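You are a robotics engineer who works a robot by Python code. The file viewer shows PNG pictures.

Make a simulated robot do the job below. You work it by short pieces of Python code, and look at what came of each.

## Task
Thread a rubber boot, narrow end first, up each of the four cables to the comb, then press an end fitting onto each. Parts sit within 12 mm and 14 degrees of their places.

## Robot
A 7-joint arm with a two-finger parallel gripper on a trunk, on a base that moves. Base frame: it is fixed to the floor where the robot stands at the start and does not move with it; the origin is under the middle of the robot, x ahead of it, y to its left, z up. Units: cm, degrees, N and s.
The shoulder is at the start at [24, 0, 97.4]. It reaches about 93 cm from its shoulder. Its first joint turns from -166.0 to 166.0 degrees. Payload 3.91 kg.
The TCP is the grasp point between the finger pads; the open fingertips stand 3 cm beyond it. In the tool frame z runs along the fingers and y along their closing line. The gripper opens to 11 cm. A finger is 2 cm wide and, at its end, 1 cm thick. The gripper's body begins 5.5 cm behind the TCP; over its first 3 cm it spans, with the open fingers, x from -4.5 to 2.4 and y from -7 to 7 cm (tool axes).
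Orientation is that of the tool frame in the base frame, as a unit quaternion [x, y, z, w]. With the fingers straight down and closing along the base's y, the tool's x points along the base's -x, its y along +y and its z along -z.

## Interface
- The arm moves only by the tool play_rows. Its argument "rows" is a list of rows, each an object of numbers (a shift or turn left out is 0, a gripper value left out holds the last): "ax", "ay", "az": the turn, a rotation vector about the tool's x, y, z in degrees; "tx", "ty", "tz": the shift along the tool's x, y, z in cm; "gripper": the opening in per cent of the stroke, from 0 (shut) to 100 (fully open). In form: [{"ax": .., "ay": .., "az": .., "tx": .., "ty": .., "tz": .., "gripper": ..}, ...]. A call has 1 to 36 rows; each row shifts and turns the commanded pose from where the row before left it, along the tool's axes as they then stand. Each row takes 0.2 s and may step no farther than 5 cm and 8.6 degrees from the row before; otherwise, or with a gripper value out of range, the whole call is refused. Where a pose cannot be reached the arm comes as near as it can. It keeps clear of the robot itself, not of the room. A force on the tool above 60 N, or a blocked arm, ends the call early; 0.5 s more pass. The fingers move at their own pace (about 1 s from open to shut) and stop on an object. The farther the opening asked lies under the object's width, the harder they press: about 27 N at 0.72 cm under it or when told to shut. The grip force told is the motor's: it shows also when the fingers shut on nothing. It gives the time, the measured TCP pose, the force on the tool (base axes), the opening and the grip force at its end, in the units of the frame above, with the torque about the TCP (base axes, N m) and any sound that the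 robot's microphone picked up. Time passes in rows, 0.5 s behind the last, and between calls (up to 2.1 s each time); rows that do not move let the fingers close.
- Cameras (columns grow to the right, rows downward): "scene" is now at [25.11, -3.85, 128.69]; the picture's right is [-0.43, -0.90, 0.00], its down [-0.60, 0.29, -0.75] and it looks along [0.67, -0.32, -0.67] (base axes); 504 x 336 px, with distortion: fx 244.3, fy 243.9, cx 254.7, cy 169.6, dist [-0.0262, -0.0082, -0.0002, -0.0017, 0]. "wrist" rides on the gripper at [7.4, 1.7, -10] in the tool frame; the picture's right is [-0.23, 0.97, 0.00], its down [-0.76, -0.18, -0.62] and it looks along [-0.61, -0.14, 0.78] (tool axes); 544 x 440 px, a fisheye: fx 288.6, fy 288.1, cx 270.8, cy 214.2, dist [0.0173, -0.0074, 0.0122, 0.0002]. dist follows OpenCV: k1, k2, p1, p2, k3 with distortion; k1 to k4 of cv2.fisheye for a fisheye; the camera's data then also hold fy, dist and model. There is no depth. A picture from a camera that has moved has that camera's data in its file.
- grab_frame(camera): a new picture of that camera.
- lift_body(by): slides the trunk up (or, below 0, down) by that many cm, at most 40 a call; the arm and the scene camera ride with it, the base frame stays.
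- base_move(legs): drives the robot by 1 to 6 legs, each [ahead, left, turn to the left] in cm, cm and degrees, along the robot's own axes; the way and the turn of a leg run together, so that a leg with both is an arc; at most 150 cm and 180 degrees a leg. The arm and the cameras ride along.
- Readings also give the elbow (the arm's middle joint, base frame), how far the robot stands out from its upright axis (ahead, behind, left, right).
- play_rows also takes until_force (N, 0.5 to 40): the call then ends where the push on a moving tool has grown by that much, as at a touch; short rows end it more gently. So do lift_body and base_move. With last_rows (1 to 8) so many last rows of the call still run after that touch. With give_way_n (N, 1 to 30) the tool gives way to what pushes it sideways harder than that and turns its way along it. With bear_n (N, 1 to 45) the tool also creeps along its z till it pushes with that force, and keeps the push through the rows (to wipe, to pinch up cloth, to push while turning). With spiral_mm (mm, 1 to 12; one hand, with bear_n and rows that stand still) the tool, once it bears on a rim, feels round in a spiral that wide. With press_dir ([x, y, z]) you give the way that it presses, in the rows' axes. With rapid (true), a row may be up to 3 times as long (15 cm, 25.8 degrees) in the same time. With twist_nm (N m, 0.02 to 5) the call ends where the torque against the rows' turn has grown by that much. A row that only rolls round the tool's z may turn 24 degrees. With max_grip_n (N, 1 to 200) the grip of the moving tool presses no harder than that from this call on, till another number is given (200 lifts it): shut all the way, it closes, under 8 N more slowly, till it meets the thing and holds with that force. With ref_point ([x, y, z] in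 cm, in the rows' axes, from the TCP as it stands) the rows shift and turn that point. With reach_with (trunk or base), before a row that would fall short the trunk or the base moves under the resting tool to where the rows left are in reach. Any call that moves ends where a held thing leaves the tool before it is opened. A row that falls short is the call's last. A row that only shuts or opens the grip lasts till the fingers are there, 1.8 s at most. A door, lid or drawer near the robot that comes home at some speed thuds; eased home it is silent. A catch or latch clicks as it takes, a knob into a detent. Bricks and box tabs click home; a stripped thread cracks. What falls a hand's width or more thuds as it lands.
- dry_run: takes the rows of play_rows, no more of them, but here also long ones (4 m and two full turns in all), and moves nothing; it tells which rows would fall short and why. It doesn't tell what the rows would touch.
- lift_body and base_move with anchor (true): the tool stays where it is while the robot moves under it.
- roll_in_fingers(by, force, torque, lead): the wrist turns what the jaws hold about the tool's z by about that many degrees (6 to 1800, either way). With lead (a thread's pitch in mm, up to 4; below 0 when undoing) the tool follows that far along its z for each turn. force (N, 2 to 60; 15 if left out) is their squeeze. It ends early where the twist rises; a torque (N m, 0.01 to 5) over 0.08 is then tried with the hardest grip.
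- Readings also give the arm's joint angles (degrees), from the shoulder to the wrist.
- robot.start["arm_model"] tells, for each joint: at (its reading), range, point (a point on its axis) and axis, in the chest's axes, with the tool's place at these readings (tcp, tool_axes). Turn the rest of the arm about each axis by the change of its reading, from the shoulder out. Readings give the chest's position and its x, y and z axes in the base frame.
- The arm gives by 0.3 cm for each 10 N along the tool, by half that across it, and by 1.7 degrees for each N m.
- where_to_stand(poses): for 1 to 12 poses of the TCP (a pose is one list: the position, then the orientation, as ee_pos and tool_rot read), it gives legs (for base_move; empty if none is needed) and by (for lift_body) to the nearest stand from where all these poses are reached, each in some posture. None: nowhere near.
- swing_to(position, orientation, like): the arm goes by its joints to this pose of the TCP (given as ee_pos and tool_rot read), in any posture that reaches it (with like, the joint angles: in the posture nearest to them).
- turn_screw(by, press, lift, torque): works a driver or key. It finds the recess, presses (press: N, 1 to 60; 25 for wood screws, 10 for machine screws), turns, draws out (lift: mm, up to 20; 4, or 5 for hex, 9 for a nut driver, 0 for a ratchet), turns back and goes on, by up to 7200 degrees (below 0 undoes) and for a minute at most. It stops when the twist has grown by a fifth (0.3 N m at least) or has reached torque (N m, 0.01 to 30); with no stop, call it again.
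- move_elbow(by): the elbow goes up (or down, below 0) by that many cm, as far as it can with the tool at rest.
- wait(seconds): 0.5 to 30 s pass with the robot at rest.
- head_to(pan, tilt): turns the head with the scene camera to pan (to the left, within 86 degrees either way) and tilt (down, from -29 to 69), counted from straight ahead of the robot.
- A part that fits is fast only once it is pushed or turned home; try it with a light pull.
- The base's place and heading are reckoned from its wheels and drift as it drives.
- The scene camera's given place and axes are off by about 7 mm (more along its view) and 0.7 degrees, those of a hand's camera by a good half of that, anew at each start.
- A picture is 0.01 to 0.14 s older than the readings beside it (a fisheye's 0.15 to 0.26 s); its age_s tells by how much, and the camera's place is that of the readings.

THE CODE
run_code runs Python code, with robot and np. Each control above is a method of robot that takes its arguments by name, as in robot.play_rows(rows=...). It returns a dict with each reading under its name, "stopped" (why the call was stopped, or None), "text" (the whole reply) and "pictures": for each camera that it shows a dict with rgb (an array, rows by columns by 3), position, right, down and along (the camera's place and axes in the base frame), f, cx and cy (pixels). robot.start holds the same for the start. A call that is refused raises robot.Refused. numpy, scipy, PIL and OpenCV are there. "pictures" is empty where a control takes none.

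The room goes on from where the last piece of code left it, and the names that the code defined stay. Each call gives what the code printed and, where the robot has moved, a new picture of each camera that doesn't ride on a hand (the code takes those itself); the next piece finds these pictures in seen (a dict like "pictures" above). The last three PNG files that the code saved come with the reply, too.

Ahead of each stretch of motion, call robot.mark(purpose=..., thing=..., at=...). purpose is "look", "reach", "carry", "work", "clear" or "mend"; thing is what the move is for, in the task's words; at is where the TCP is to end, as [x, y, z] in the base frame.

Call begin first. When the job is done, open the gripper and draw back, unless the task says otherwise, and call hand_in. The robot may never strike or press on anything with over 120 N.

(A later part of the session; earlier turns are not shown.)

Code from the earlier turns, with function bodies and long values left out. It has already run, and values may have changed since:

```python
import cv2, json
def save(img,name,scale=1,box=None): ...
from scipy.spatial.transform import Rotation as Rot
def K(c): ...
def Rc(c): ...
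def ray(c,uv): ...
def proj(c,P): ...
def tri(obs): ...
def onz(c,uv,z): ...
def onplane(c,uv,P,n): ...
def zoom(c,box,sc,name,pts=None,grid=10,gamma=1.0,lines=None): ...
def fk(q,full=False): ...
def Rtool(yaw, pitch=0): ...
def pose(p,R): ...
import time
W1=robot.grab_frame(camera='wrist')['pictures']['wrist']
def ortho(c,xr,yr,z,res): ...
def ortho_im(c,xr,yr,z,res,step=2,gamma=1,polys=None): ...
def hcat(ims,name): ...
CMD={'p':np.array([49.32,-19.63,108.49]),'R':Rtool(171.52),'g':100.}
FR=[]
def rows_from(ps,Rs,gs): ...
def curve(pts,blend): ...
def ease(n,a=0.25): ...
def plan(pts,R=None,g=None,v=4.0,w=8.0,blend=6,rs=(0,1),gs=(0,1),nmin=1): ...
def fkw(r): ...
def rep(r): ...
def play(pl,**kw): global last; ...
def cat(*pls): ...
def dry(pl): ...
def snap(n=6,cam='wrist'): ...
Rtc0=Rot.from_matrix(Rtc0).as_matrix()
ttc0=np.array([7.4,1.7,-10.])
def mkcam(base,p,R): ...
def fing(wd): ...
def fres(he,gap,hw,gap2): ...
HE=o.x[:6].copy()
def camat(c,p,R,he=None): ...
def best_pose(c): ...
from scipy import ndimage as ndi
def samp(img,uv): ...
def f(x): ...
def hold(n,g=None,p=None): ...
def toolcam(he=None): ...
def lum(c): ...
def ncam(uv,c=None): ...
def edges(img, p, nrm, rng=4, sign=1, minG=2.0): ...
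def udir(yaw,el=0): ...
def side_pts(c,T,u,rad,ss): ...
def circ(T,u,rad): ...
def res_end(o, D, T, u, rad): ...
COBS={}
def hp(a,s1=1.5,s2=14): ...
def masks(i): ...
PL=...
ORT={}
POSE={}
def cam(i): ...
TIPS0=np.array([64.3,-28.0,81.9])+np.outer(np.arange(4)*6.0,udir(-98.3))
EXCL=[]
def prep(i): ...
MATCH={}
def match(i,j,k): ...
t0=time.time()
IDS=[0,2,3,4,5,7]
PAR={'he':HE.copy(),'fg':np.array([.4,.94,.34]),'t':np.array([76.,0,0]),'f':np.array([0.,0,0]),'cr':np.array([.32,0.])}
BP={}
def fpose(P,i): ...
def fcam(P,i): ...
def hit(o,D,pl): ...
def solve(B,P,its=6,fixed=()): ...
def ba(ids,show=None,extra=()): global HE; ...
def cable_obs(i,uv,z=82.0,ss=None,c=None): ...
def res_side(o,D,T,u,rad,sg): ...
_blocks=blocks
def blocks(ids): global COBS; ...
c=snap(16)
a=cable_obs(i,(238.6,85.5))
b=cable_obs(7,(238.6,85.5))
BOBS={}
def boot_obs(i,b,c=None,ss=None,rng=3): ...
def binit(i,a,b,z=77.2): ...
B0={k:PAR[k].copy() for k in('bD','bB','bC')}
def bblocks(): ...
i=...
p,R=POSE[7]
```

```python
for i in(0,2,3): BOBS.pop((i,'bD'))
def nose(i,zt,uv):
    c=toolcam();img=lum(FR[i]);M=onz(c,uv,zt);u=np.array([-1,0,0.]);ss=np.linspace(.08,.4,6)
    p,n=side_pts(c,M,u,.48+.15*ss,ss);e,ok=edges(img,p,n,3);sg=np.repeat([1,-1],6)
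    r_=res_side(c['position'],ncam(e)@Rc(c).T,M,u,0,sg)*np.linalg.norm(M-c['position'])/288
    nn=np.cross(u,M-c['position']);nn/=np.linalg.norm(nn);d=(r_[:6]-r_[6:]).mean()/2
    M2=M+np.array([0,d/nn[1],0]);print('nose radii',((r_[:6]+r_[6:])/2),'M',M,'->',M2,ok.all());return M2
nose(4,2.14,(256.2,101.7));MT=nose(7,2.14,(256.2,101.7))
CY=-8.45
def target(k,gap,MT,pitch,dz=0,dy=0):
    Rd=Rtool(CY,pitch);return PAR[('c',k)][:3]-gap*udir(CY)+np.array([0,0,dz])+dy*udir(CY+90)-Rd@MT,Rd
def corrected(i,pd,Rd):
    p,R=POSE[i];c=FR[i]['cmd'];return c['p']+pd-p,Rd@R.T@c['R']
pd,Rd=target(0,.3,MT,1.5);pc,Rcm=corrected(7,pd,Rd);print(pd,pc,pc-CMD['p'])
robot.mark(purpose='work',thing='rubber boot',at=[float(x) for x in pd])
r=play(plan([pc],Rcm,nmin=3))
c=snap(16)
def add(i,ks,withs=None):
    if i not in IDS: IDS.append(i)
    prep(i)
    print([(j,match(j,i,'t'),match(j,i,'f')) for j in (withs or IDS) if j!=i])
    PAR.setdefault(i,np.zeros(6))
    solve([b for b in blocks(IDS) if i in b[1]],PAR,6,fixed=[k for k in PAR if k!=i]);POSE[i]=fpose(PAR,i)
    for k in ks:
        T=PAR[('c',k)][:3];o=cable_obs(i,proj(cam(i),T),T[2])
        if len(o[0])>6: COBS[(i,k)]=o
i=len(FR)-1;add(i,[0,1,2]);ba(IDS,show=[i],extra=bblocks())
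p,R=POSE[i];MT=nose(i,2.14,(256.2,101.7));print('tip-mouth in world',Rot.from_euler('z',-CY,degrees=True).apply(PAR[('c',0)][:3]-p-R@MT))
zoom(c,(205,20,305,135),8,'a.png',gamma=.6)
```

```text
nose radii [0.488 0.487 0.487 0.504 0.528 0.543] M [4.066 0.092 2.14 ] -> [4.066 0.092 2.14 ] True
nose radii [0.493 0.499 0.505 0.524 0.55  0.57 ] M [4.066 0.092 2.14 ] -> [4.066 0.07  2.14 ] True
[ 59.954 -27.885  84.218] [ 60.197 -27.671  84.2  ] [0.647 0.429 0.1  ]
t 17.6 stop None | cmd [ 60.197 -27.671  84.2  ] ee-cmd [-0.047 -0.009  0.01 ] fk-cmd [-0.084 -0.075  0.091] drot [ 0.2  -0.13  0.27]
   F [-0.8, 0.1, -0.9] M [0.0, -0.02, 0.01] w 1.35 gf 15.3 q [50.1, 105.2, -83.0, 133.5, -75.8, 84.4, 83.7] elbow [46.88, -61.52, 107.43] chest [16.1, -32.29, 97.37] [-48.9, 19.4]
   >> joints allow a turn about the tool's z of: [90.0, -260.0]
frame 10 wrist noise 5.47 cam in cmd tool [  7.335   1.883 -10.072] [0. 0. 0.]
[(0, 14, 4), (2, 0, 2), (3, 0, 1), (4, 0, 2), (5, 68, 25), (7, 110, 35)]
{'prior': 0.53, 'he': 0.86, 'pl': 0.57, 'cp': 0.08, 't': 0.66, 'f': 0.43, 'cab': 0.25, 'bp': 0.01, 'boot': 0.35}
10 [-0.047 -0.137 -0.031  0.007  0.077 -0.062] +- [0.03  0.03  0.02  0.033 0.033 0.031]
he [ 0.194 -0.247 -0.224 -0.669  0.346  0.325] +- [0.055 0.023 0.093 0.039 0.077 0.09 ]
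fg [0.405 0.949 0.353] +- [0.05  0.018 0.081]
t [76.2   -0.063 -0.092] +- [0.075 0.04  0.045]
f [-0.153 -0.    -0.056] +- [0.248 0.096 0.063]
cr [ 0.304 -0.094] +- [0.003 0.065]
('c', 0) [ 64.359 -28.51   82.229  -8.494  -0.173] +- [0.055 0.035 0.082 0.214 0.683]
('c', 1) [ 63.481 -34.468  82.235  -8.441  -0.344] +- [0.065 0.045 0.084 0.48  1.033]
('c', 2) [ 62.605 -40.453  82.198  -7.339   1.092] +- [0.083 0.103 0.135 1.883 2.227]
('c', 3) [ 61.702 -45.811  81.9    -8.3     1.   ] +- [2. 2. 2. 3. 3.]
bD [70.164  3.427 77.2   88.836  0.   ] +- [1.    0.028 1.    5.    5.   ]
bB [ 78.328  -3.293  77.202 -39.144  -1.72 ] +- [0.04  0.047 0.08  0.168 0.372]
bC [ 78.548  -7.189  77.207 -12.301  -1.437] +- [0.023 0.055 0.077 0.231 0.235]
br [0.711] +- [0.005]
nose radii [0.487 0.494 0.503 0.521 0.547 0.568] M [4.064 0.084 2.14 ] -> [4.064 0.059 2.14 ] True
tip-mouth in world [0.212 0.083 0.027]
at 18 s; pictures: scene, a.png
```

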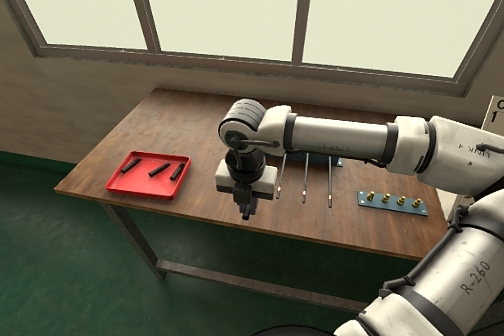

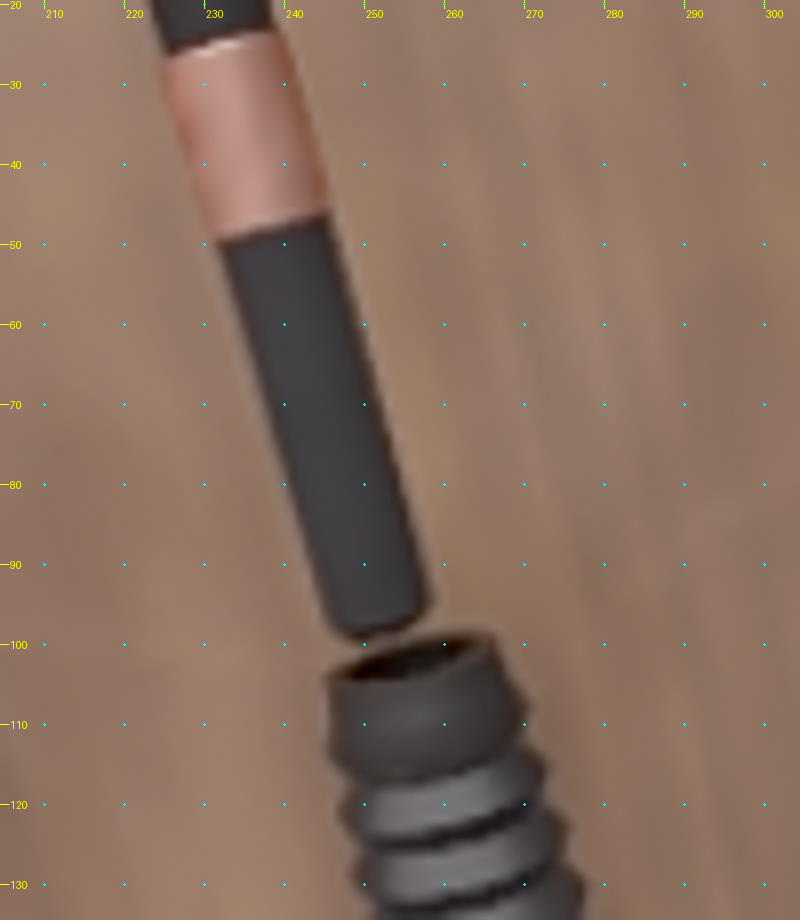

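```python
for b in blocks(IDS):
    if b[0][0]=='cab' and b[0][1] in(7,10): print(b[0],b[2](PAR).round(1))
    elif 10 in b[1]: print(b[0],np.median(np.abs(b[2](PAR))).round(2))
print({i:PAR[i] for i in IDS})
print(proj(cam(10),PAR[('c',0)][:3]),proj(toolcam(),MT))
```

```text
('prior', 10) 0.99
('t', 0, 10) 0.58
('f', 0, 10) 1.06
('t', 5, 10) 0.5
('f', 5, 10) 0.22
('t', 7, 10) 0.39
('f', 7, 10) 0.29
('cab', 7, 0) [-0.3  0.2  0.4  0.1  0.1  0.4  0.5  0.5  0.2  0.2  0.  -0.   0.2 -0.  -0.2  0.3  0.4 -0.2 -0.1  0.3 -0.2 -0.2 -0.1  0.1 -0.3 -0.4  0.1  0.1  0.  -0.   0.2
  0.2  0.3  0.3 -0.1]
('cab', 7, 1) [ 0.3  0.2  0.4 -0.1 -0.  -0.3 -0.4 -0.1 -0.6 -0.  -0.2  0.1  0.2  0.2  0.5 -0.2 -0.1  0.2 -0.4 -0.3 -0.2  0.2  0.  -0.3 -0.   0.1  0.3  0.3 -0.1  0.2 -0.2
 -0.2  0.1  0.1 -0.1]
('cab', 7, 2) [-0.3 -0.3 -0.2 -0.1 -0.1  0.   0.1  0.1  0.1  0.1  0.2  0.2  0.2  0.1  0.2  0.2  0.  -0.1 -0.5 -0.4 -0.2  0.1  0.1  0.4  0.5  0.5  0.4  0.4  0.4  0.3 -0.1
 -0.1  0.   0.1  0.1]
('cab', 10, 0) [-0.2 -0.  -0.1 -0.5 -0.2 -0.2 -0.5 -0.2  0.2 -0.1 -0.1 -0.2  0.1  0.2  0.1  0.2 -0.3  0.  -0.2 -0.4  0.2 -0.2 -0.   0.2 -0.1  0.5  0.4 -0.   0.3  0.4 -0.8
 -0.4 -0.6 -0.4 -0. ]
('cab', 10, 1) [-0.4 -0.1 -0.1 -0.3 -0.2 -0.5 -0.2 -0.2 -0.5  0.   0.  -0.2  0.1 -0.2  0.1 -0.  -0.6 -0.1 -0.4  0.2 -0.1 -0.5 -0.1 -0.3  0.  -0.1  0.1 -0.4  0.1 -0.1 -0.2
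 -0.2 -0.   0.2  0. ]
('cab', 10, 2) [-0.3 -0.2 -0.2 -0.1  0.   0.   0.   0.1  0.1  0.1  0.1  0.1  0.1  0.  -0.  -0.6 -0.3 -0.4  0.1  0.2  0.1  0.1  0.  -0.  -0.1 -0.2 -0.1 -0.1 -0.3 -0.1 -0.1
  0.   0.1  0.2 -0.3]
{0: array([ 0.012,  0.009, -0.041,  0.006, -0.002, -0.016]), 2: array([-0.01 , -0.018, -0.026,  0.004, -0.021,  0.147]), 3: array([ 0.006, -0.003,  0.165,  0.013,  0.009, -0.029]), 4: array([-0.02 ,  0.011, -0.049, -0.03 , -0.039, -0.015]), 5: array([-0.002,  0.01 , -0.018, -0.006, -0.023, -0.041]), 7: array([ 0.06 ,  0.129, -0.001,  0.033, -0.021,  0.009]), 10: array([-0.047, -0.137, -0.031,  0.007,  0.077, -0.062])}
[252.549  97.962] [255.651 101.829]
at 18 s; pictures: none, as the robot has not moved
```

```python
last=robot.wait(seconds=0.5);rep(last)
c=snap(16);i=len(FR)-1;POSE[i]=POSE[10]
T=PAR[('c',0)][:3]
a=cable_obs(i,proj(cam(10),T),T[2]);b=cable_obs(10,proj(cam(10),T),T[2]);print((a[0]-b[0]).mean(0),(a[1]-b[1]).mean(0));POSE.pop(i)
zoom(c,(225,70,285,125),14,'a.png',gamma=.6,pts=[proj(cam(10),T),proj(toolcam(),MT)],lines=[proj(toolcam(),circ(MT,np.array([1,0,.026]),.47))])
```

```text
t 18.1 stop None | cmd [ 60.197 -27.671  84.2  ] ee-cmd [-0.057 -0.039 -0.   ] fk-cmd [-0.118 -0.066  0.09 ] drot [ 0.21 -0.01  0.16]
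   F [0.1, 0.5, -0.9] M [-0.02, 0.0, -0.02] w 1.35 gf 15.4 q [50.1, 105.2, -83.0, 133.5, -75.7, 84.4, 83.7] elbow [46.88, -61.52, 107.43] chest [16.1, -32.3, 97.37] [-48.9, 19.4]
   >> mean force: [-0.21, 0.2, 0.09]
frame 11 wrist noise 4.1 cam in cmd tool [  7.319   1.916 -10.073] [0. 0. 0.]
Traceback (most recent call last):
  File "code25", line 5, in <module>
    a=cable_obs(i,proj(cam(10),T),T[2]);b=cable_obs(10,proj(cam(10),T),T[2]);print((a[0]-b[0]).mean(0),(a[1]-b[1]).mean(0));POSE.pop(i)
                                                                                    ~~~~^~~~~
ValueError: operands could not be broadcast together with shapes (29,2) (30,2)
at 18 s; pictures: scene
```

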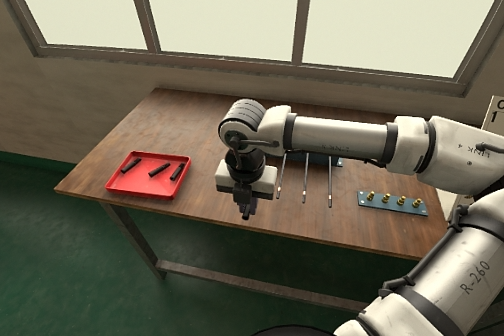

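```python
print(a[1].mean(0)-b[1].mean(0),(a[0][-10:]-b[0][-10:]).mean(0));POSE.pop(11)
add(11,[0,1,2]);ba(IDS,show=[7,10,11],extra=bblocks())
for i in(10,11):
    p,R=POSE[i];print(p,'tip-mouth',Rot.from_euler('z',-CY,degrees=True).apply(PAR[('c',0)][:3]-p-R@MT))
zoom(c,(225,70,285,125),14,'a.png',gamma=.6,pts=[proj(cam(11),PAR[('c',0)][:3]),proj(toolcam(),MT)],lines=[proj(toolcam(),circ(MT,np.array([1,0,.026]),.47))])
```

```text
[-3.532  0.239] [ 2.525 -0.688]
[(0, 16, 3), (2, 0, 3), (3, 0, 1), (4, 0, 1), (5, 68, 2), (7, 110, 6), (10, 124, 40)]
{'prior': 0.51, 'he': 0.96, 'pl': 0.49, 'cp': 0.07, 't': 0.65, 'f': 0.41, 'cab': 0.27, 'bp': 0.01, 'boot': 0.35}
7 [ 0.053  0.139 -0.     0.04  -0.004  0.006] +- [0.026 0.026 0.018 0.028 0.029 0.027]
10 [-0.055 -0.128 -0.03   0.013  0.094 -0.065] +- [0.026 0.026 0.018 0.028 0.029 0.027]
11 [ 0.029 -0.015 -0.017 -0.032 -0.057 -0.008] +- [0.025 0.026 0.018 0.028 0.029 0.027]
he [ 0.174 -0.253 -0.205 -0.64   0.341  0.362] +- [0.054 0.023 0.092 0.037 0.074 0.087]
fg [0.399 0.947 0.335] +- [0.05  0.018 0.081]
t [76.187 -0.065 -0.093] +- [0.074 0.037 0.042]
f [ 0.006 -0.    -0.052] +- [0.229 0.096 0.062]
cr [ 0.305 -0.111] +- [0.003 0.064]
('c', 0) [ 64.34  -28.499  82.21   -8.434  -0.04 ] +- [0.053 0.031 0.081 0.19  0.674]
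('c', 1) [ 63.457 -34.454  82.217  -8.437  -0.269] +- [0.062 0.041 0.083 0.454 1.024]
('c', 2) [ 62.575 -40.44   82.176  -7.45    1.085] +- [0.078 0.09  0.123 1.859 2.187]
('c', 3) [ 61.702 -45.811  81.9    -8.3     1.   ] +- [2. 2. 2. 3. 3.]
bD [70.164  3.427 77.2   88.836  0.   ] +- [1.    0.028 1.    5.    5.   ]
bB [ 78.315  -3.309  77.181 -39.169  -1.705] +- [0.04  0.047 0.079 0.165 0.372]
bC [ 78.544  -7.208  77.191 -12.341  -1.427] +- [0.023 0.054 0.076 0.228 0.235]
br [0.712] +- [0.005]
[ 60.066 -27.881  84.235] tip-mouth [0.201 0.083 0.009]
[ 60.122 -27.777  84.248] tip-mouth [ 0.158 -0.028 -0.01 ]
at 18 s; pictures: a.png
```

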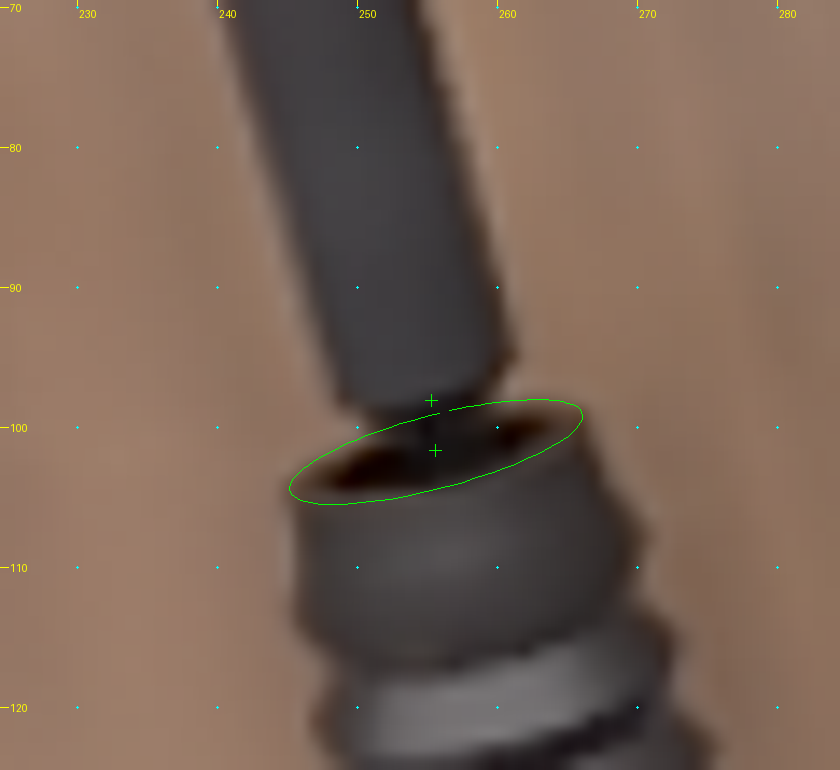

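```python
STALE={0,2,3,5,7,10}
_b2=blocks
def blocks(ids):
    B=_b2(ids)
    return [(b[0],b[1],(lambda P,i=b[0][1]:P[i]/np.array([.15,.15,.15,.2,.2,.3])),0) if b[0][0]=='prior' and b[0][1] in STALE else b for b in B]
ba(IDS,extra=bblocks())
zt=POSE[4][0][2]-(PAR['bB'][2]+PAR['bC'][2])/2+.01;print('zt',zt)
MT=nose(11,zt,(256.2,101.5))
def off(i,k,MT):
    p,R=POSE[i];return Rot.from_euler('z',-CY,degrees=True).apply(PAR[('c',k)][:3]-p-R@MT)
print(off(11,0,MT))
A1=camat(W1,np.array([49.32,-19.66,108.49]),Rtool(171.52))
for uv in[(190,263.5),(240,256.3),(283,249.3)]: q=onz(A1,uv,76.2);print(q,(q-PAR[('c',0)][:3])@udir(CY))
print(proj(A1,[PAR[('c',k)][:3] for k in range(3)]))
```

```text
{'prior': 0.36, 'he': 0.85, 'pl': 0.58, 'cp': 0.11, 't': 0.64, 'f': 0.42, 'cab': 0.27, 'bp': 0.02, 'boot': 0.36}
0 [-0.006 -0.036 -0.004  0.019 -0.024  0.023] +- [0.041 0.043 0.037 0.05  0.049 0.045]
2 [-0.026 -0.048  0.028  0.015 -0.034  0.186] +- [0.041 0.043 0.029 0.049 0.048 0.045]
3 [-0.01  -0.027  0.225  0.02  -0.003  0.006] +- [0.041 0.042 0.029 0.049 0.048 0.045]
4 [-0.034 -0.013  0.011 -0.023 -0.049  0.02 ] +- [0.04  0.042 0.029 0.049 0.048 0.045]
5 [ 0.017  0.007 -0.031  0.045  0.044 -0.073] +- [0.04  0.041 0.03  0.048 0.049 0.044]
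7 [ 0.062  0.174 -0.009  0.089  0.047 -0.025] +- [0.042 0.044 0.03  0.047 0.049 0.045]
10 [-0.049 -0.094 -0.038  0.061  0.146 -0.096] +- [0.041 0.043 0.029 0.047 0.049 0.045]
11 [ 0.034  0.018 -0.025  0.016 -0.005 -0.039] +- [0.041 0.043 0.029 0.047 0.049 0.045]
he [ 0.117 -0.254 -0.142 -0.58   0.289  0.39 ] +- [0.066 0.026 0.112 0.052 0.088 0.099]
fg [0.376 0.942 0.279] +- [0.054 0.018 0.094]
t [76.176 -0.075 -0.058] +- [0.093 0.047 0.047]
f [ 0.254 -0.007 -0.027] +- [0.252 0.096 0.064]
cr [ 0.304 -0.121] +- [0.003 0.065]
('c', 0) [ 64.315 -28.462  82.179  -8.519  -0.035] +- [0.062 0.046 0.1   0.2   0.675]
('c', 1) [ 63.427 -34.392  82.183  -8.522  -0.266] +- [0.071 0.056 0.102 0.457 1.025]
('c', 2) [ 62.541 -40.351  82.139  -7.505   1.13 ] +- [0.087 0.101 0.137 1.858 2.189]
('c', 3) [ 61.702 -45.811  81.9    -8.3     1.   ] +- [2. 2. 2. 3. 3.]
bD [70.164  3.427 77.2   88.836  0.   ] +- [1.    0.028 1.    5.    5.   ]
bB [ 78.275  -3.358  77.179 -39.193  -1.765] +- [0.049 0.059 0.098 0.176 0.374]
bC [ 78.532  -7.261  77.184 -12.389  -1.465] +- [0.025 0.066 0.096 0.236 0.238]
br [0.712] +- [0.005]
zt 2.2294795812706045
nose radii [0.489 0.495 0.503 0.519 0.545 0.568] M [4.017 0.077 2.229] -> [4.017 0.048 2.229] True
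[ 0.173 -0.038  0.062]
[ 80.864 -52.023  76.2  ] 19.831536130389765
[ 82.752 -40.113  76.2  ] 19.94874121214657
[ 84.176 -30.696  76.2  ] 19.973289592499594
[[253.575 189.916]
 [216.851 197.521]
 [182.836 204.703]]
at 18 s; pictures: none, as the robot has not moved
```

```python
CY=-8.5;U=udir(CY);V=udir(CY+90);Z=np.array([0,0,1.])
def line(p0,ds,R=None,g=None):
    R=CMD['R'] if R is None else R;g=CMD['g'] if g is None else g
    return [p0+d*U for d in ds],[R]*len(ds),[g]*len(ds)
P1=CMD['p']-.03*V+.04*Z
r=play(line(P1,[.08,.2,.4,.65,1.0,1.35,1.65,1.65]),until_force=3)
c=snap(12);i=len(FR)-1
zoom(c,(195,0,315,135),7,'a.png',gamma=.6)
```

```text
t 19.9 stop None | cmd [ 61.825 -27.944  84.24 ] ee-cmd [-0.015  0.054 -0.07 ] fk-cmd [-0.028  0.181 -0.022] drot [ 0.1  -0.    0.16]
   F [-0.2, -0.9, 0.0] M [-0.03, -0.04, 0.01] w 1.35 gf 15.0 q [48.9, 105.0, -84.0, 130.5, -76.2, 84.6, 81.8] elbow [47.86, -61.21, 107.22] chest [16.1, -32.29, 97.37] [-48.9, 19.4]
   >> joints allow a turn about the tool's z of: [90.0, -250.0]
frame 12 wrist noise 4.8 cam in cmd tool [ 7.398  1.576 -9.942] [0. 0. 0.]
at 20 s; pictures: scene, a.png
```

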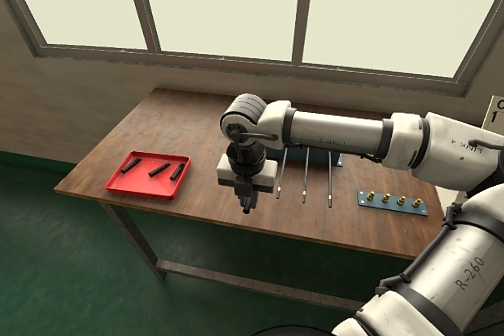

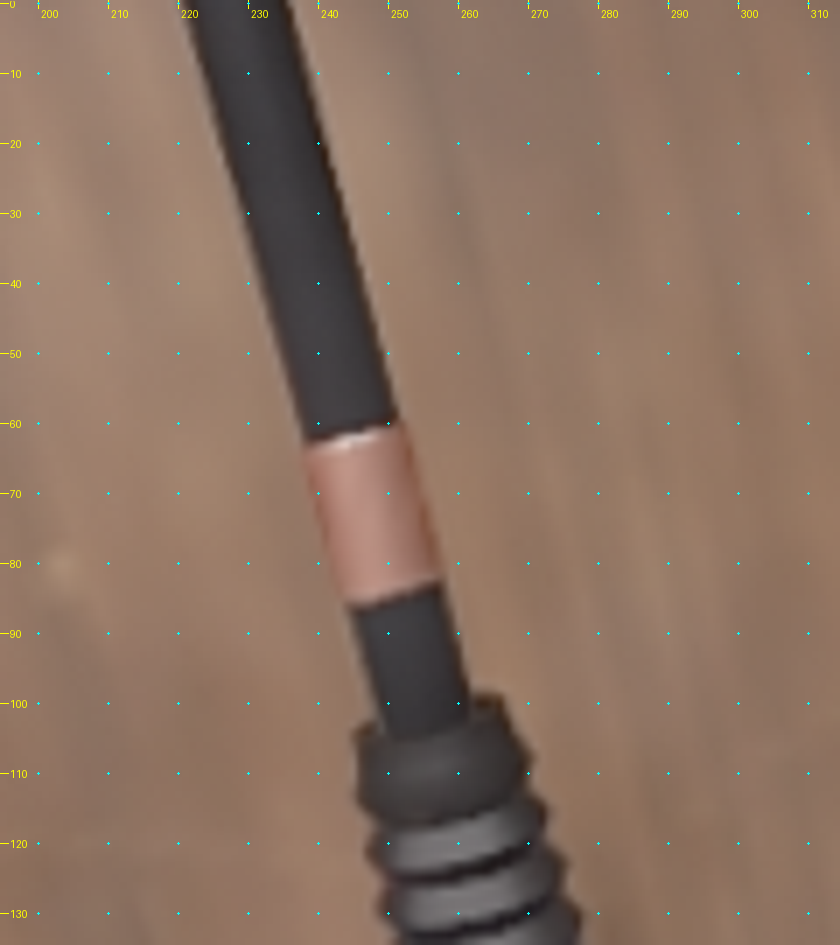

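```python
robot.mark(purpose='work',thing='rubber boot',at=[float(x) for x in P1+20.1*U])
r=play(line(P1,list(np.linspace(1.65,18.6,35)[1:])+[18.6]),until_force=10)
c=snap(12);i=len(FR)-1
save(c['rgb'],'w.png',2)
```

```text
t 27.1 stop None | cmd [ 78.589 -30.45   84.24 ] ee-cmd [ 0.111  0.01  -0.03 ] fk-cmd [-0.027 -0.029  0.053] drot [ 0.1  -0.    0.16]
   F [0.1, 0.2, -0.2] M [0.02, 0.03, -0.01] w 1.35 gf 15.3 q [37.3, 102.3, -90.0, 97.7, -79.1, 87.7, 60.4] elbow [53.03, -56.54, 105.35] chest [16.1, -32.3, 97.43] [-48.9, 19.4]
   >> joints allow a turn about the tool's z of: [120.0, -230.0]
frame 13 wrist noise 3.61 cam in cmd tool [ 7.405  1.711 -9.951] [0. 0. 0.]
at 27 s; pictures: scene, w.png
```

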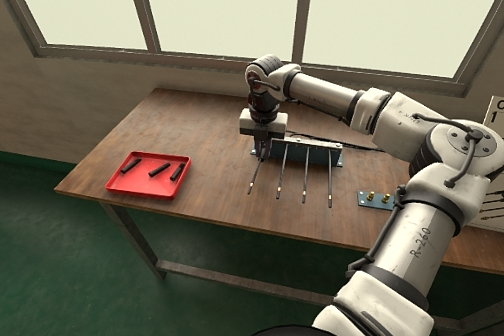

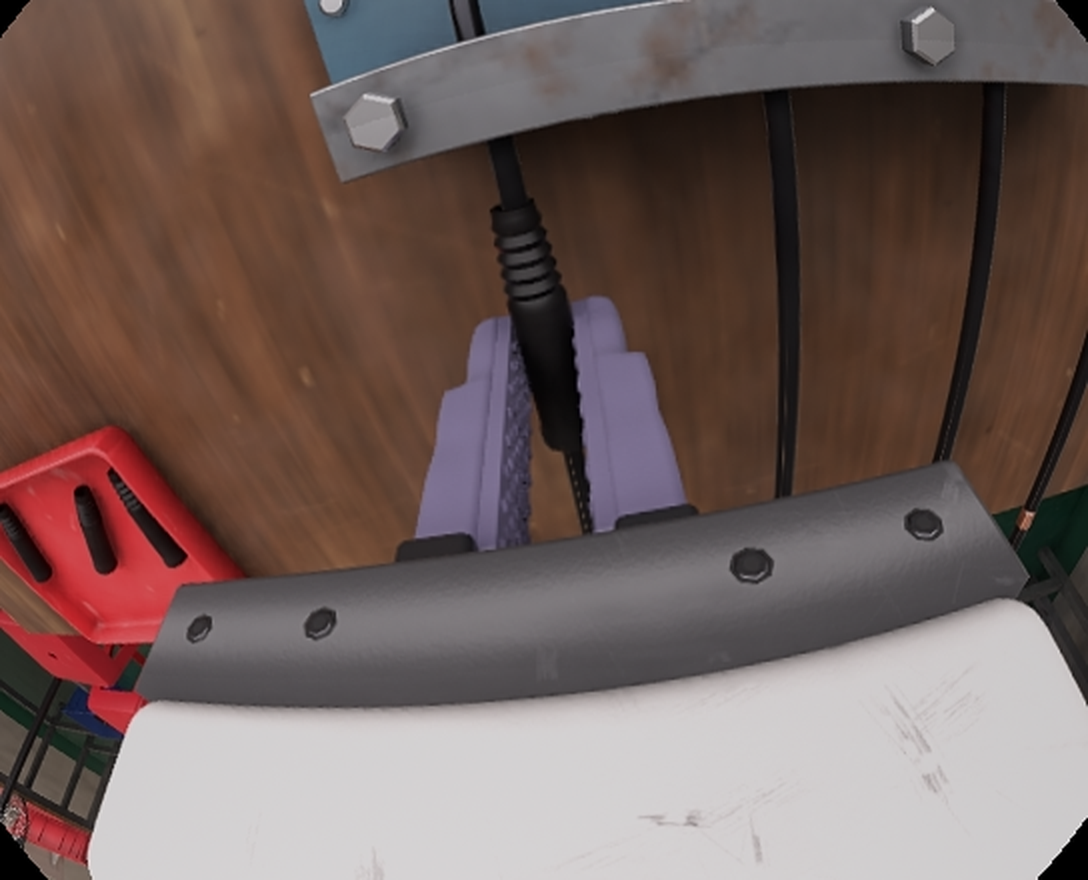

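```python
print('gap',onz(toolcam(),(250,68.3),MT[2]-1.0)-MT,onz(toolcam(),(250,68.3),MT[2])-MT)
r=play(line(P1,[19.0,19.4,19.7,19.9,20.05,20.15,20.25,20.25]),until_force=3)
c=snap(8);zoom(c,(195,40,315,175),7,'a.png',gamma=.6)
```

```text
gap [ 1.674  0.249 -1.   ] [ 1.514  0.148 -0.   ]
t 29.3 stop stopped in row 8: the force on the tool changed by as much as was asked; the commanded pose now lies on the row's line, as far along as the tool got | cmd [ 80.221 -30.694  84.24 ] ee-cmd [-0.211 -0.066  0.13 ] fk-cmd [-0.176 -0.039 -0.017] drot [ 0.1  -0.    0.16]
   F [-1.1, -1.1, -1.1] M [0.01, 0.02, -0.03] w 1.35 gf 15.6 q [35.9, 102.0, -90.5, 94.3, -79.3, 87.9, 58.4] elbow [53.49, -55.84, 105.13] chest [16.1, -32.3, 97.43] [-48.9, 19.3]
   >> joints allow a turn about the tool's z of: [120.0, -230.0]
   >> stopped in row 8: the force on the tool changed by as much as was asked; the commanded pose now lies on the row's line, as far along as the tool got
!!! STOPPED: CMD needs resync
frame 14 wrist noise 4.96 cam in cmd tool [  7.203   1.981 -10.005] [0. 0. 0.]
at 29 s; pictures: scene, a.png
```

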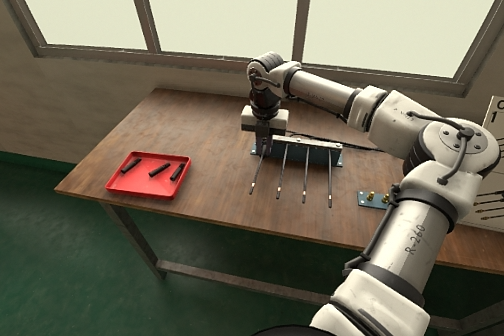

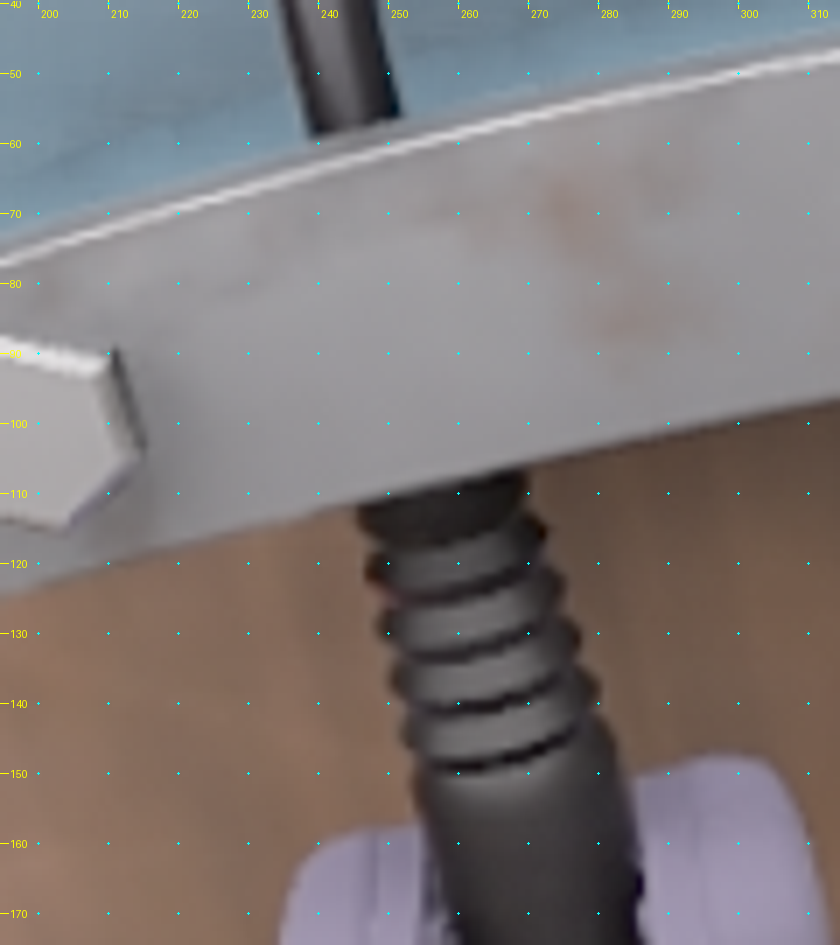

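```python
def sync(c=None):
    p,R=best_pose(c or FR[-1]);print('sync',p-CMD['p']);CMD['p']=p
CMD['p']=P1+20.08*U
def still(pl,n=1): return cat(pl,([pl[0][-1]]*n,[pl[1][-1]]*n,[pl[2][-1]]*n))
fl=lambda p:[round(float(x),2) for x in p]
robot.mark(purpose='clear',thing='rubber boot',at=fl(CMD['p']))
r=play(hold(1,24))
c=snap(8);zoom(c,(195,60,335,260),5,'a.png',gamma=.6)
assert r['width']>2.2
b=PAR['bB'];G=b[:3]-3.8*udir(b[3]);G[2]=79.35
robot.mark(purpose='reach',thing='rubber boot',at=fl(G))
pl=still(plan([CMD['p']+5*Z-.3*U,G+8*Z,G+2.5*Z],Rtool(b[3]),rs=(.1,.85),blend=4))
r=play(pl)
c=snap(12);save(c['rgb'],'w.png',2)
```

```text
t 29.8 stop None | cmd [ 80.052 -30.669  84.24 ] ee-cmd [-0.042 -0.081  0.14 ] fk-cmd [-0.008 -0.065 -0.017] drot [ 0.1  -0.    0.16]
   F [-0.4, 0.1, -0.5] M [0.0, -0.02, 0.02] w 2.64 gf 0.1 q [35.9, 102.0, -90.5, 94.3, -79.3, 87.9, 58.4] elbow [53.49, -55.84, 105.13] chest [16.1, -32.29, 97.43] [-48.9, 19.3]
   >> mean force: [-0.11, -0.51, 0.07]
   >> joints allow a turn about the tool's z of: [120.0, -230.0]
frame 15 wrist noise 4.43 cam in cmd tool [  7.373   1.98  -10.001] [0. 0. 0.]
t 32.6 stop None | cmd [75.33  -0.957 81.85 ] ee-cmd [-0.04  -0.163  0.16 ] fk-cmd [-0.108 -0.168  0.093] drot [ 0.04  0.11 -0.07]
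   F [0.3, -0.7, -0.4] M [0.0, -0.02, -0.01] w 2.64 gf 0.1 q [-1.8, 103.5, -98.4, 81.1, -75.2, 84.0, 111.9] elbow [61.46, -34.29, 105.24] chest [16.1, -32.29, 97.43] [-48.9, 19.3]
   >> joints allow a turn about the tool's z of: [60.0, -280.0]
frame 16 wrist noise 4.22 cam in cmd tool [  7.468   1.927 -10.24 ] [0. 0. 0.]
at 33 s; pictures: scene, a.png, w.png
```

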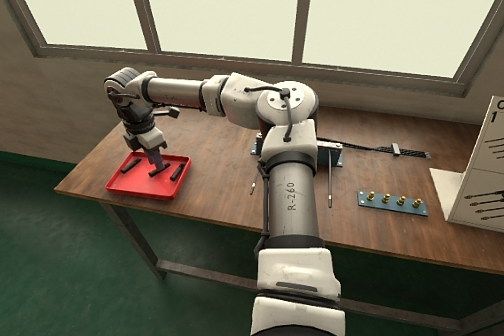

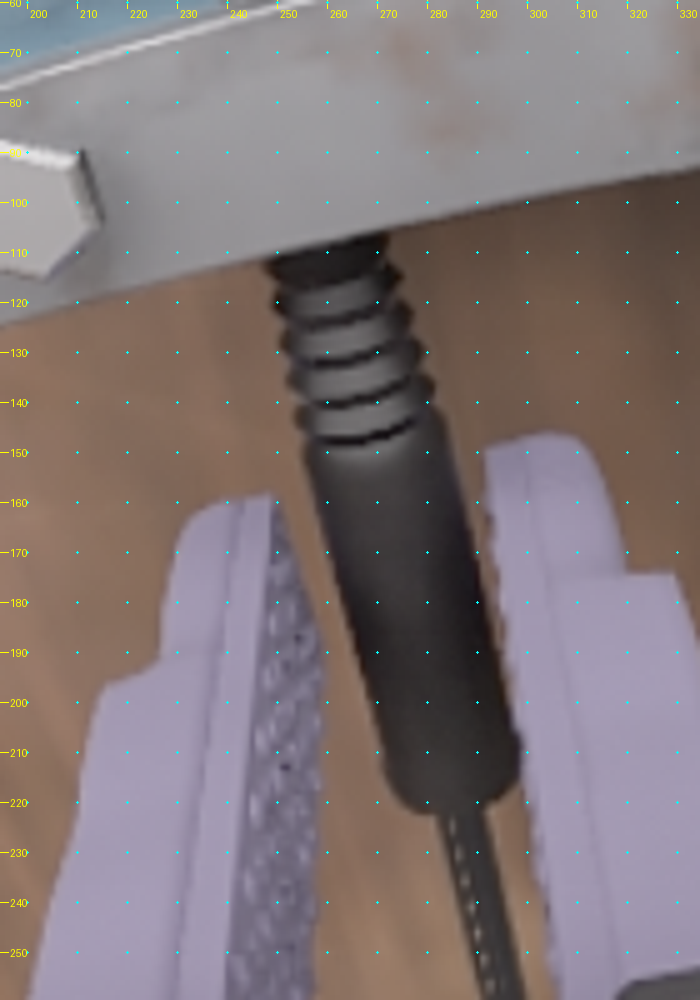

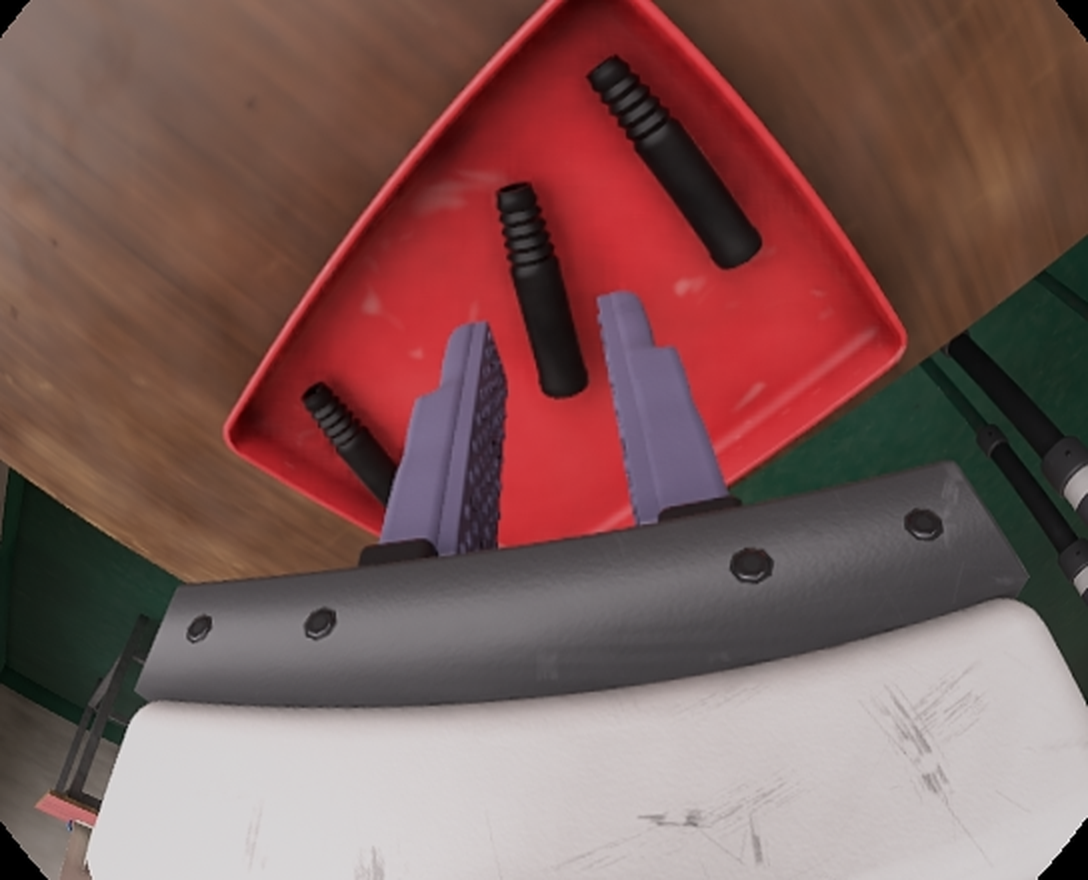

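```python
add(12,[1,2]);add(13,[]);add(16,[])
for k in('bB','bC'): BOBS[(16,k)]=boot_obs(16,PAR[k])
for k,ss in[(1,np.arange(6,19,.4)),(2,np.arange(7,19,.4))]:
    T=PAR[('c',k)][:3];c=cam(13);p,n=side_pts(c,T,U,.3,ss);e,ok=edges(lum(FR[13]),p,n,3);sg=np.repeat([1,-1],len(ss))
    COBS[(13,k)]=(e[ok],np.zeros((0,2)),sg[ok])
ba(IDS,show=[4,11,12,13,16],extra=bblocks())
p,R=POSE[16];b=PAR['bB'];print(R.T@(b[:3]-3.8*udir(b[3])-p),R.T@udir(b[3]),onz(toolcam(),(256.5,93),p[2]-b[2]))
```

```text
[(0, 17, 0), (2, 0, 1), (3, 0, 1), (4, 0, 1), (5, 63, 8), (7, 106, 10), (10, 117, 29), (11, 118, 29)]
[(0, 14, 0), (2, 0, 0), (3, 0, 0), (4, 0, 0), (5, 3, 0), (7, 18, 0), (10, 8, 0), (11, 25, 0), (12, 36, 0)]
[(0, 36, 0), (2, 4, 0), (3, 1, 0), (4, 1, 0), (5, 24, 0), (7, 29, 0), (10, 7, 0), (11, 30, 0), (12, 30, 0), (13, 12, 0)]
{'prior': 0.54, 'he': 0.74, 'pl': 0.76, 'cp': 0.12, 't': 0.69, 'f': 0.43, 'cab': 0.28, 'bp': 0.01, 'boot': 0.37}
4 [-0.031 -0.012 -0.066 -0.066  0.021  0.054] +- [0.033 0.041 0.021 0.046 0.046 0.034]
11 [ 0.104 -0.018 -0.054 -0.04  -0.022 -0.05 ] +- [0.028 0.028 0.019 0.029 0.031 0.029]
12 [-0.011 -0.033 -0.093 -0.004 -0.05  -0.043] +- [0.027 0.027 0.019 0.029 0.031 0.029]
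13 [-0.125  0.054  0.008  0.046  0.006  0.089] +- [0.031 0.031 0.02  0.031 0.04  0.035]
16 [ 0.039  0.02   0.219 -0.042  0.056 -0.064] +- [0.033 0.042 0.02  0.044 0.04  0.03 ]
he [ 0.076 -0.274 -0.051 -0.612  0.34   0.356] +- [0.036 0.02  0.066 0.038 0.056 0.063]
fg [0.346 0.936 0.21 ] +- [0.045 0.017 0.063]
t [76.041 -0.095 -0.045] +- [0.062 0.036 0.035]
f [ 0.306 -0.011 -0.046] +- [0.208 0.095 0.059]
cr [ 0.308 -0.214] +- [0.003 0.054]
('c', 0) [ 64.334 -28.476  82.047  -8.472  -0.049] +- [0.037 0.03  0.065 0.173 0.676]
('c', 1) [ 63.45  -34.404  82.082  -9.197  -2.127] +- [0.042 0.036 0.066 0.269 0.674]
('c', 2) [ 62.571 -40.34   82.069  -9.334  -1.124] +- [0.053 0.066 0.089 0.727 0.841]
('c', 3) [ 61.702 -45.811  81.9    -8.3     1.   ] +- [2. 2. 2. 3. 3.]
bD [70.164  3.427 77.2   88.836 -0.   ] +- [1.    0.028 1.    5.    5.   ]
bB [ 78.257  -3.381  77.022 -39.155  -1.939] +- [0.028 0.031 0.066 0.122 0.319]
bC [ 78.528  -7.278  77.033 -12.299  -1.563] +- [0.021 0.031 0.064 0.155 0.222]
br [0.716] +- [0.004]
[-0.052 -0.124  5.196] [ 1.    -0.003 -0.002] [ 3.614 -0.118  5.196]
at 33 s; pictures: none, as the robot has not moved
```

```python
STALE|={12,13,16};COBS.pop((13,1));COBS.pop((13,2))
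ba(IDS,show=[4,11,12,13,16],extra=bblocks())
def now_pose(c=None): return best_pose(c or [f for f in FR if f['cam']=='wrist'][-1])
p,R=now_pose();b=PAR['bB'];G=b[:3]-3.8*udir(b[3]);G[2]=79.40;print(p,G,R.T@(G-p))
Gc=CMD['p']+G-p
pl=plan([Gc],v=1.0);pl=cat(pl,([Gc]*4,[CMD['R']]*4,[0]*4))
r=play(pl)
c=snap(12);save(c['rgb'],'w.png',2);zoom(c,(225,85,325,235),7,'a.png',gamma=.7)
```

```text
{'prior': 0.41, 'he': 0.79, 'pl': 0.24, 'cp': 0.11, 't': 0.69, 'f': 0.43, 'cab': 0.27, 'bp': 0.02, 'boot': 0.37}
4 [-0.041 -0.029  0.003 -0.041 -0.029  0.034] +- [0.039 0.042 0.027 0.048 0.047 0.042]
11 [ 0.062  0.026 -0.03  -0.008 -0.024 -0.052] +- [0.038 0.039 0.027 0.044 0.045 0.042]
12 [-0.056  0.008 -0.068  0.028 -0.051 -0.045] +- [0.037 0.039 0.027 0.044 0.045 0.042]
13 [-0.209  0.083  0.035  0.072  0.009  0.085] +- [0.05  0.051 0.03  0.047 0.063 0.053]
16 [ 0.021 -0.002  0.295  0.029  0.097 -0.088] +- [0.047 0.079 0.028 0.07  0.064 0.042]
he [ 0.065 -0.259 -0.041 -0.604  0.266  0.389] +- [0.056 0.025 0.096 0.047 0.079 0.088]
fg [0.344 0.935 0.202] +- [0.051 0.017 0.083]
t [76.097 -0.073 -0.002] +- [0.082 0.043 0.041]
f [ 0.485 -0.013 -0.015] +- [0.231 0.096 0.061]
cr [ 0.303 -0.109] +- [0.003 0.061]
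('c', 0) [ 64.296 -28.439  82.09   -8.545  -0.04 ] +- [0.053 0.042 0.088 0.19  0.674]
('c', 1) [ 63.406 -34.363  82.086  -8.552  -0.193] +- [0.061 0.052 0.09  0.437 1.003]
('c', 2) [ 62.513 -40.321  82.04   -7.64    0.986] +- [0.074 0.083 0.111 1.771 2.069]
('c', 3) [ 61.702 -45.811  81.9    -8.3     1.   ] +- [2. 2. 2. 3. 3.]
bD [70.164  3.427 77.2   88.836  0.   ] +- [1.    0.028 1.    5.    5.   ]
bB [ 78.238  -3.404  77.105 -39.232  -1.888] +- [0.042 0.05  0.086 0.146 0.32 ]
bC [ 78.523  -7.299  77.106 -12.388  -1.567] +- [0.023 0.053 0.084 0.174 0.223]
br [0.708] +- [0.004]
[75.243 -1.132 81.999] [75.295 -1.    79.4  ] [-0.039 -0.134  2.599]
t 35.1 stop None | cmd [75.382 -0.826 79.251] ee-cmd [-0.192  0.066  0.109] fk-cmd [-0.092  0.063  0.182] drot [ 0.04  0.11 -0.07]
   F [0.4, 0.0, 0.1] M [0.01, -0.03, 0.01] w 1.36 gf 14.6 q [-2.5, 101.6, -100.0, 80.9, -76.8, 82.1, 112.1] elbow [61.56, -33.84, 104.08] chest [16.1, -32.3, 97.43] [-48.9, 19.3]
   >> mean force: [0.03, -0.04, 0.21]
   >> joints allow a turn about the tool's z of: [60.0, -280.0]
frame 17 wrist noise 4.67 cam in cmd tool [  7.318   1.716 -10.199] [0. 0. 0.]
at 35 s; pictures: scene, w.png, a.png
```

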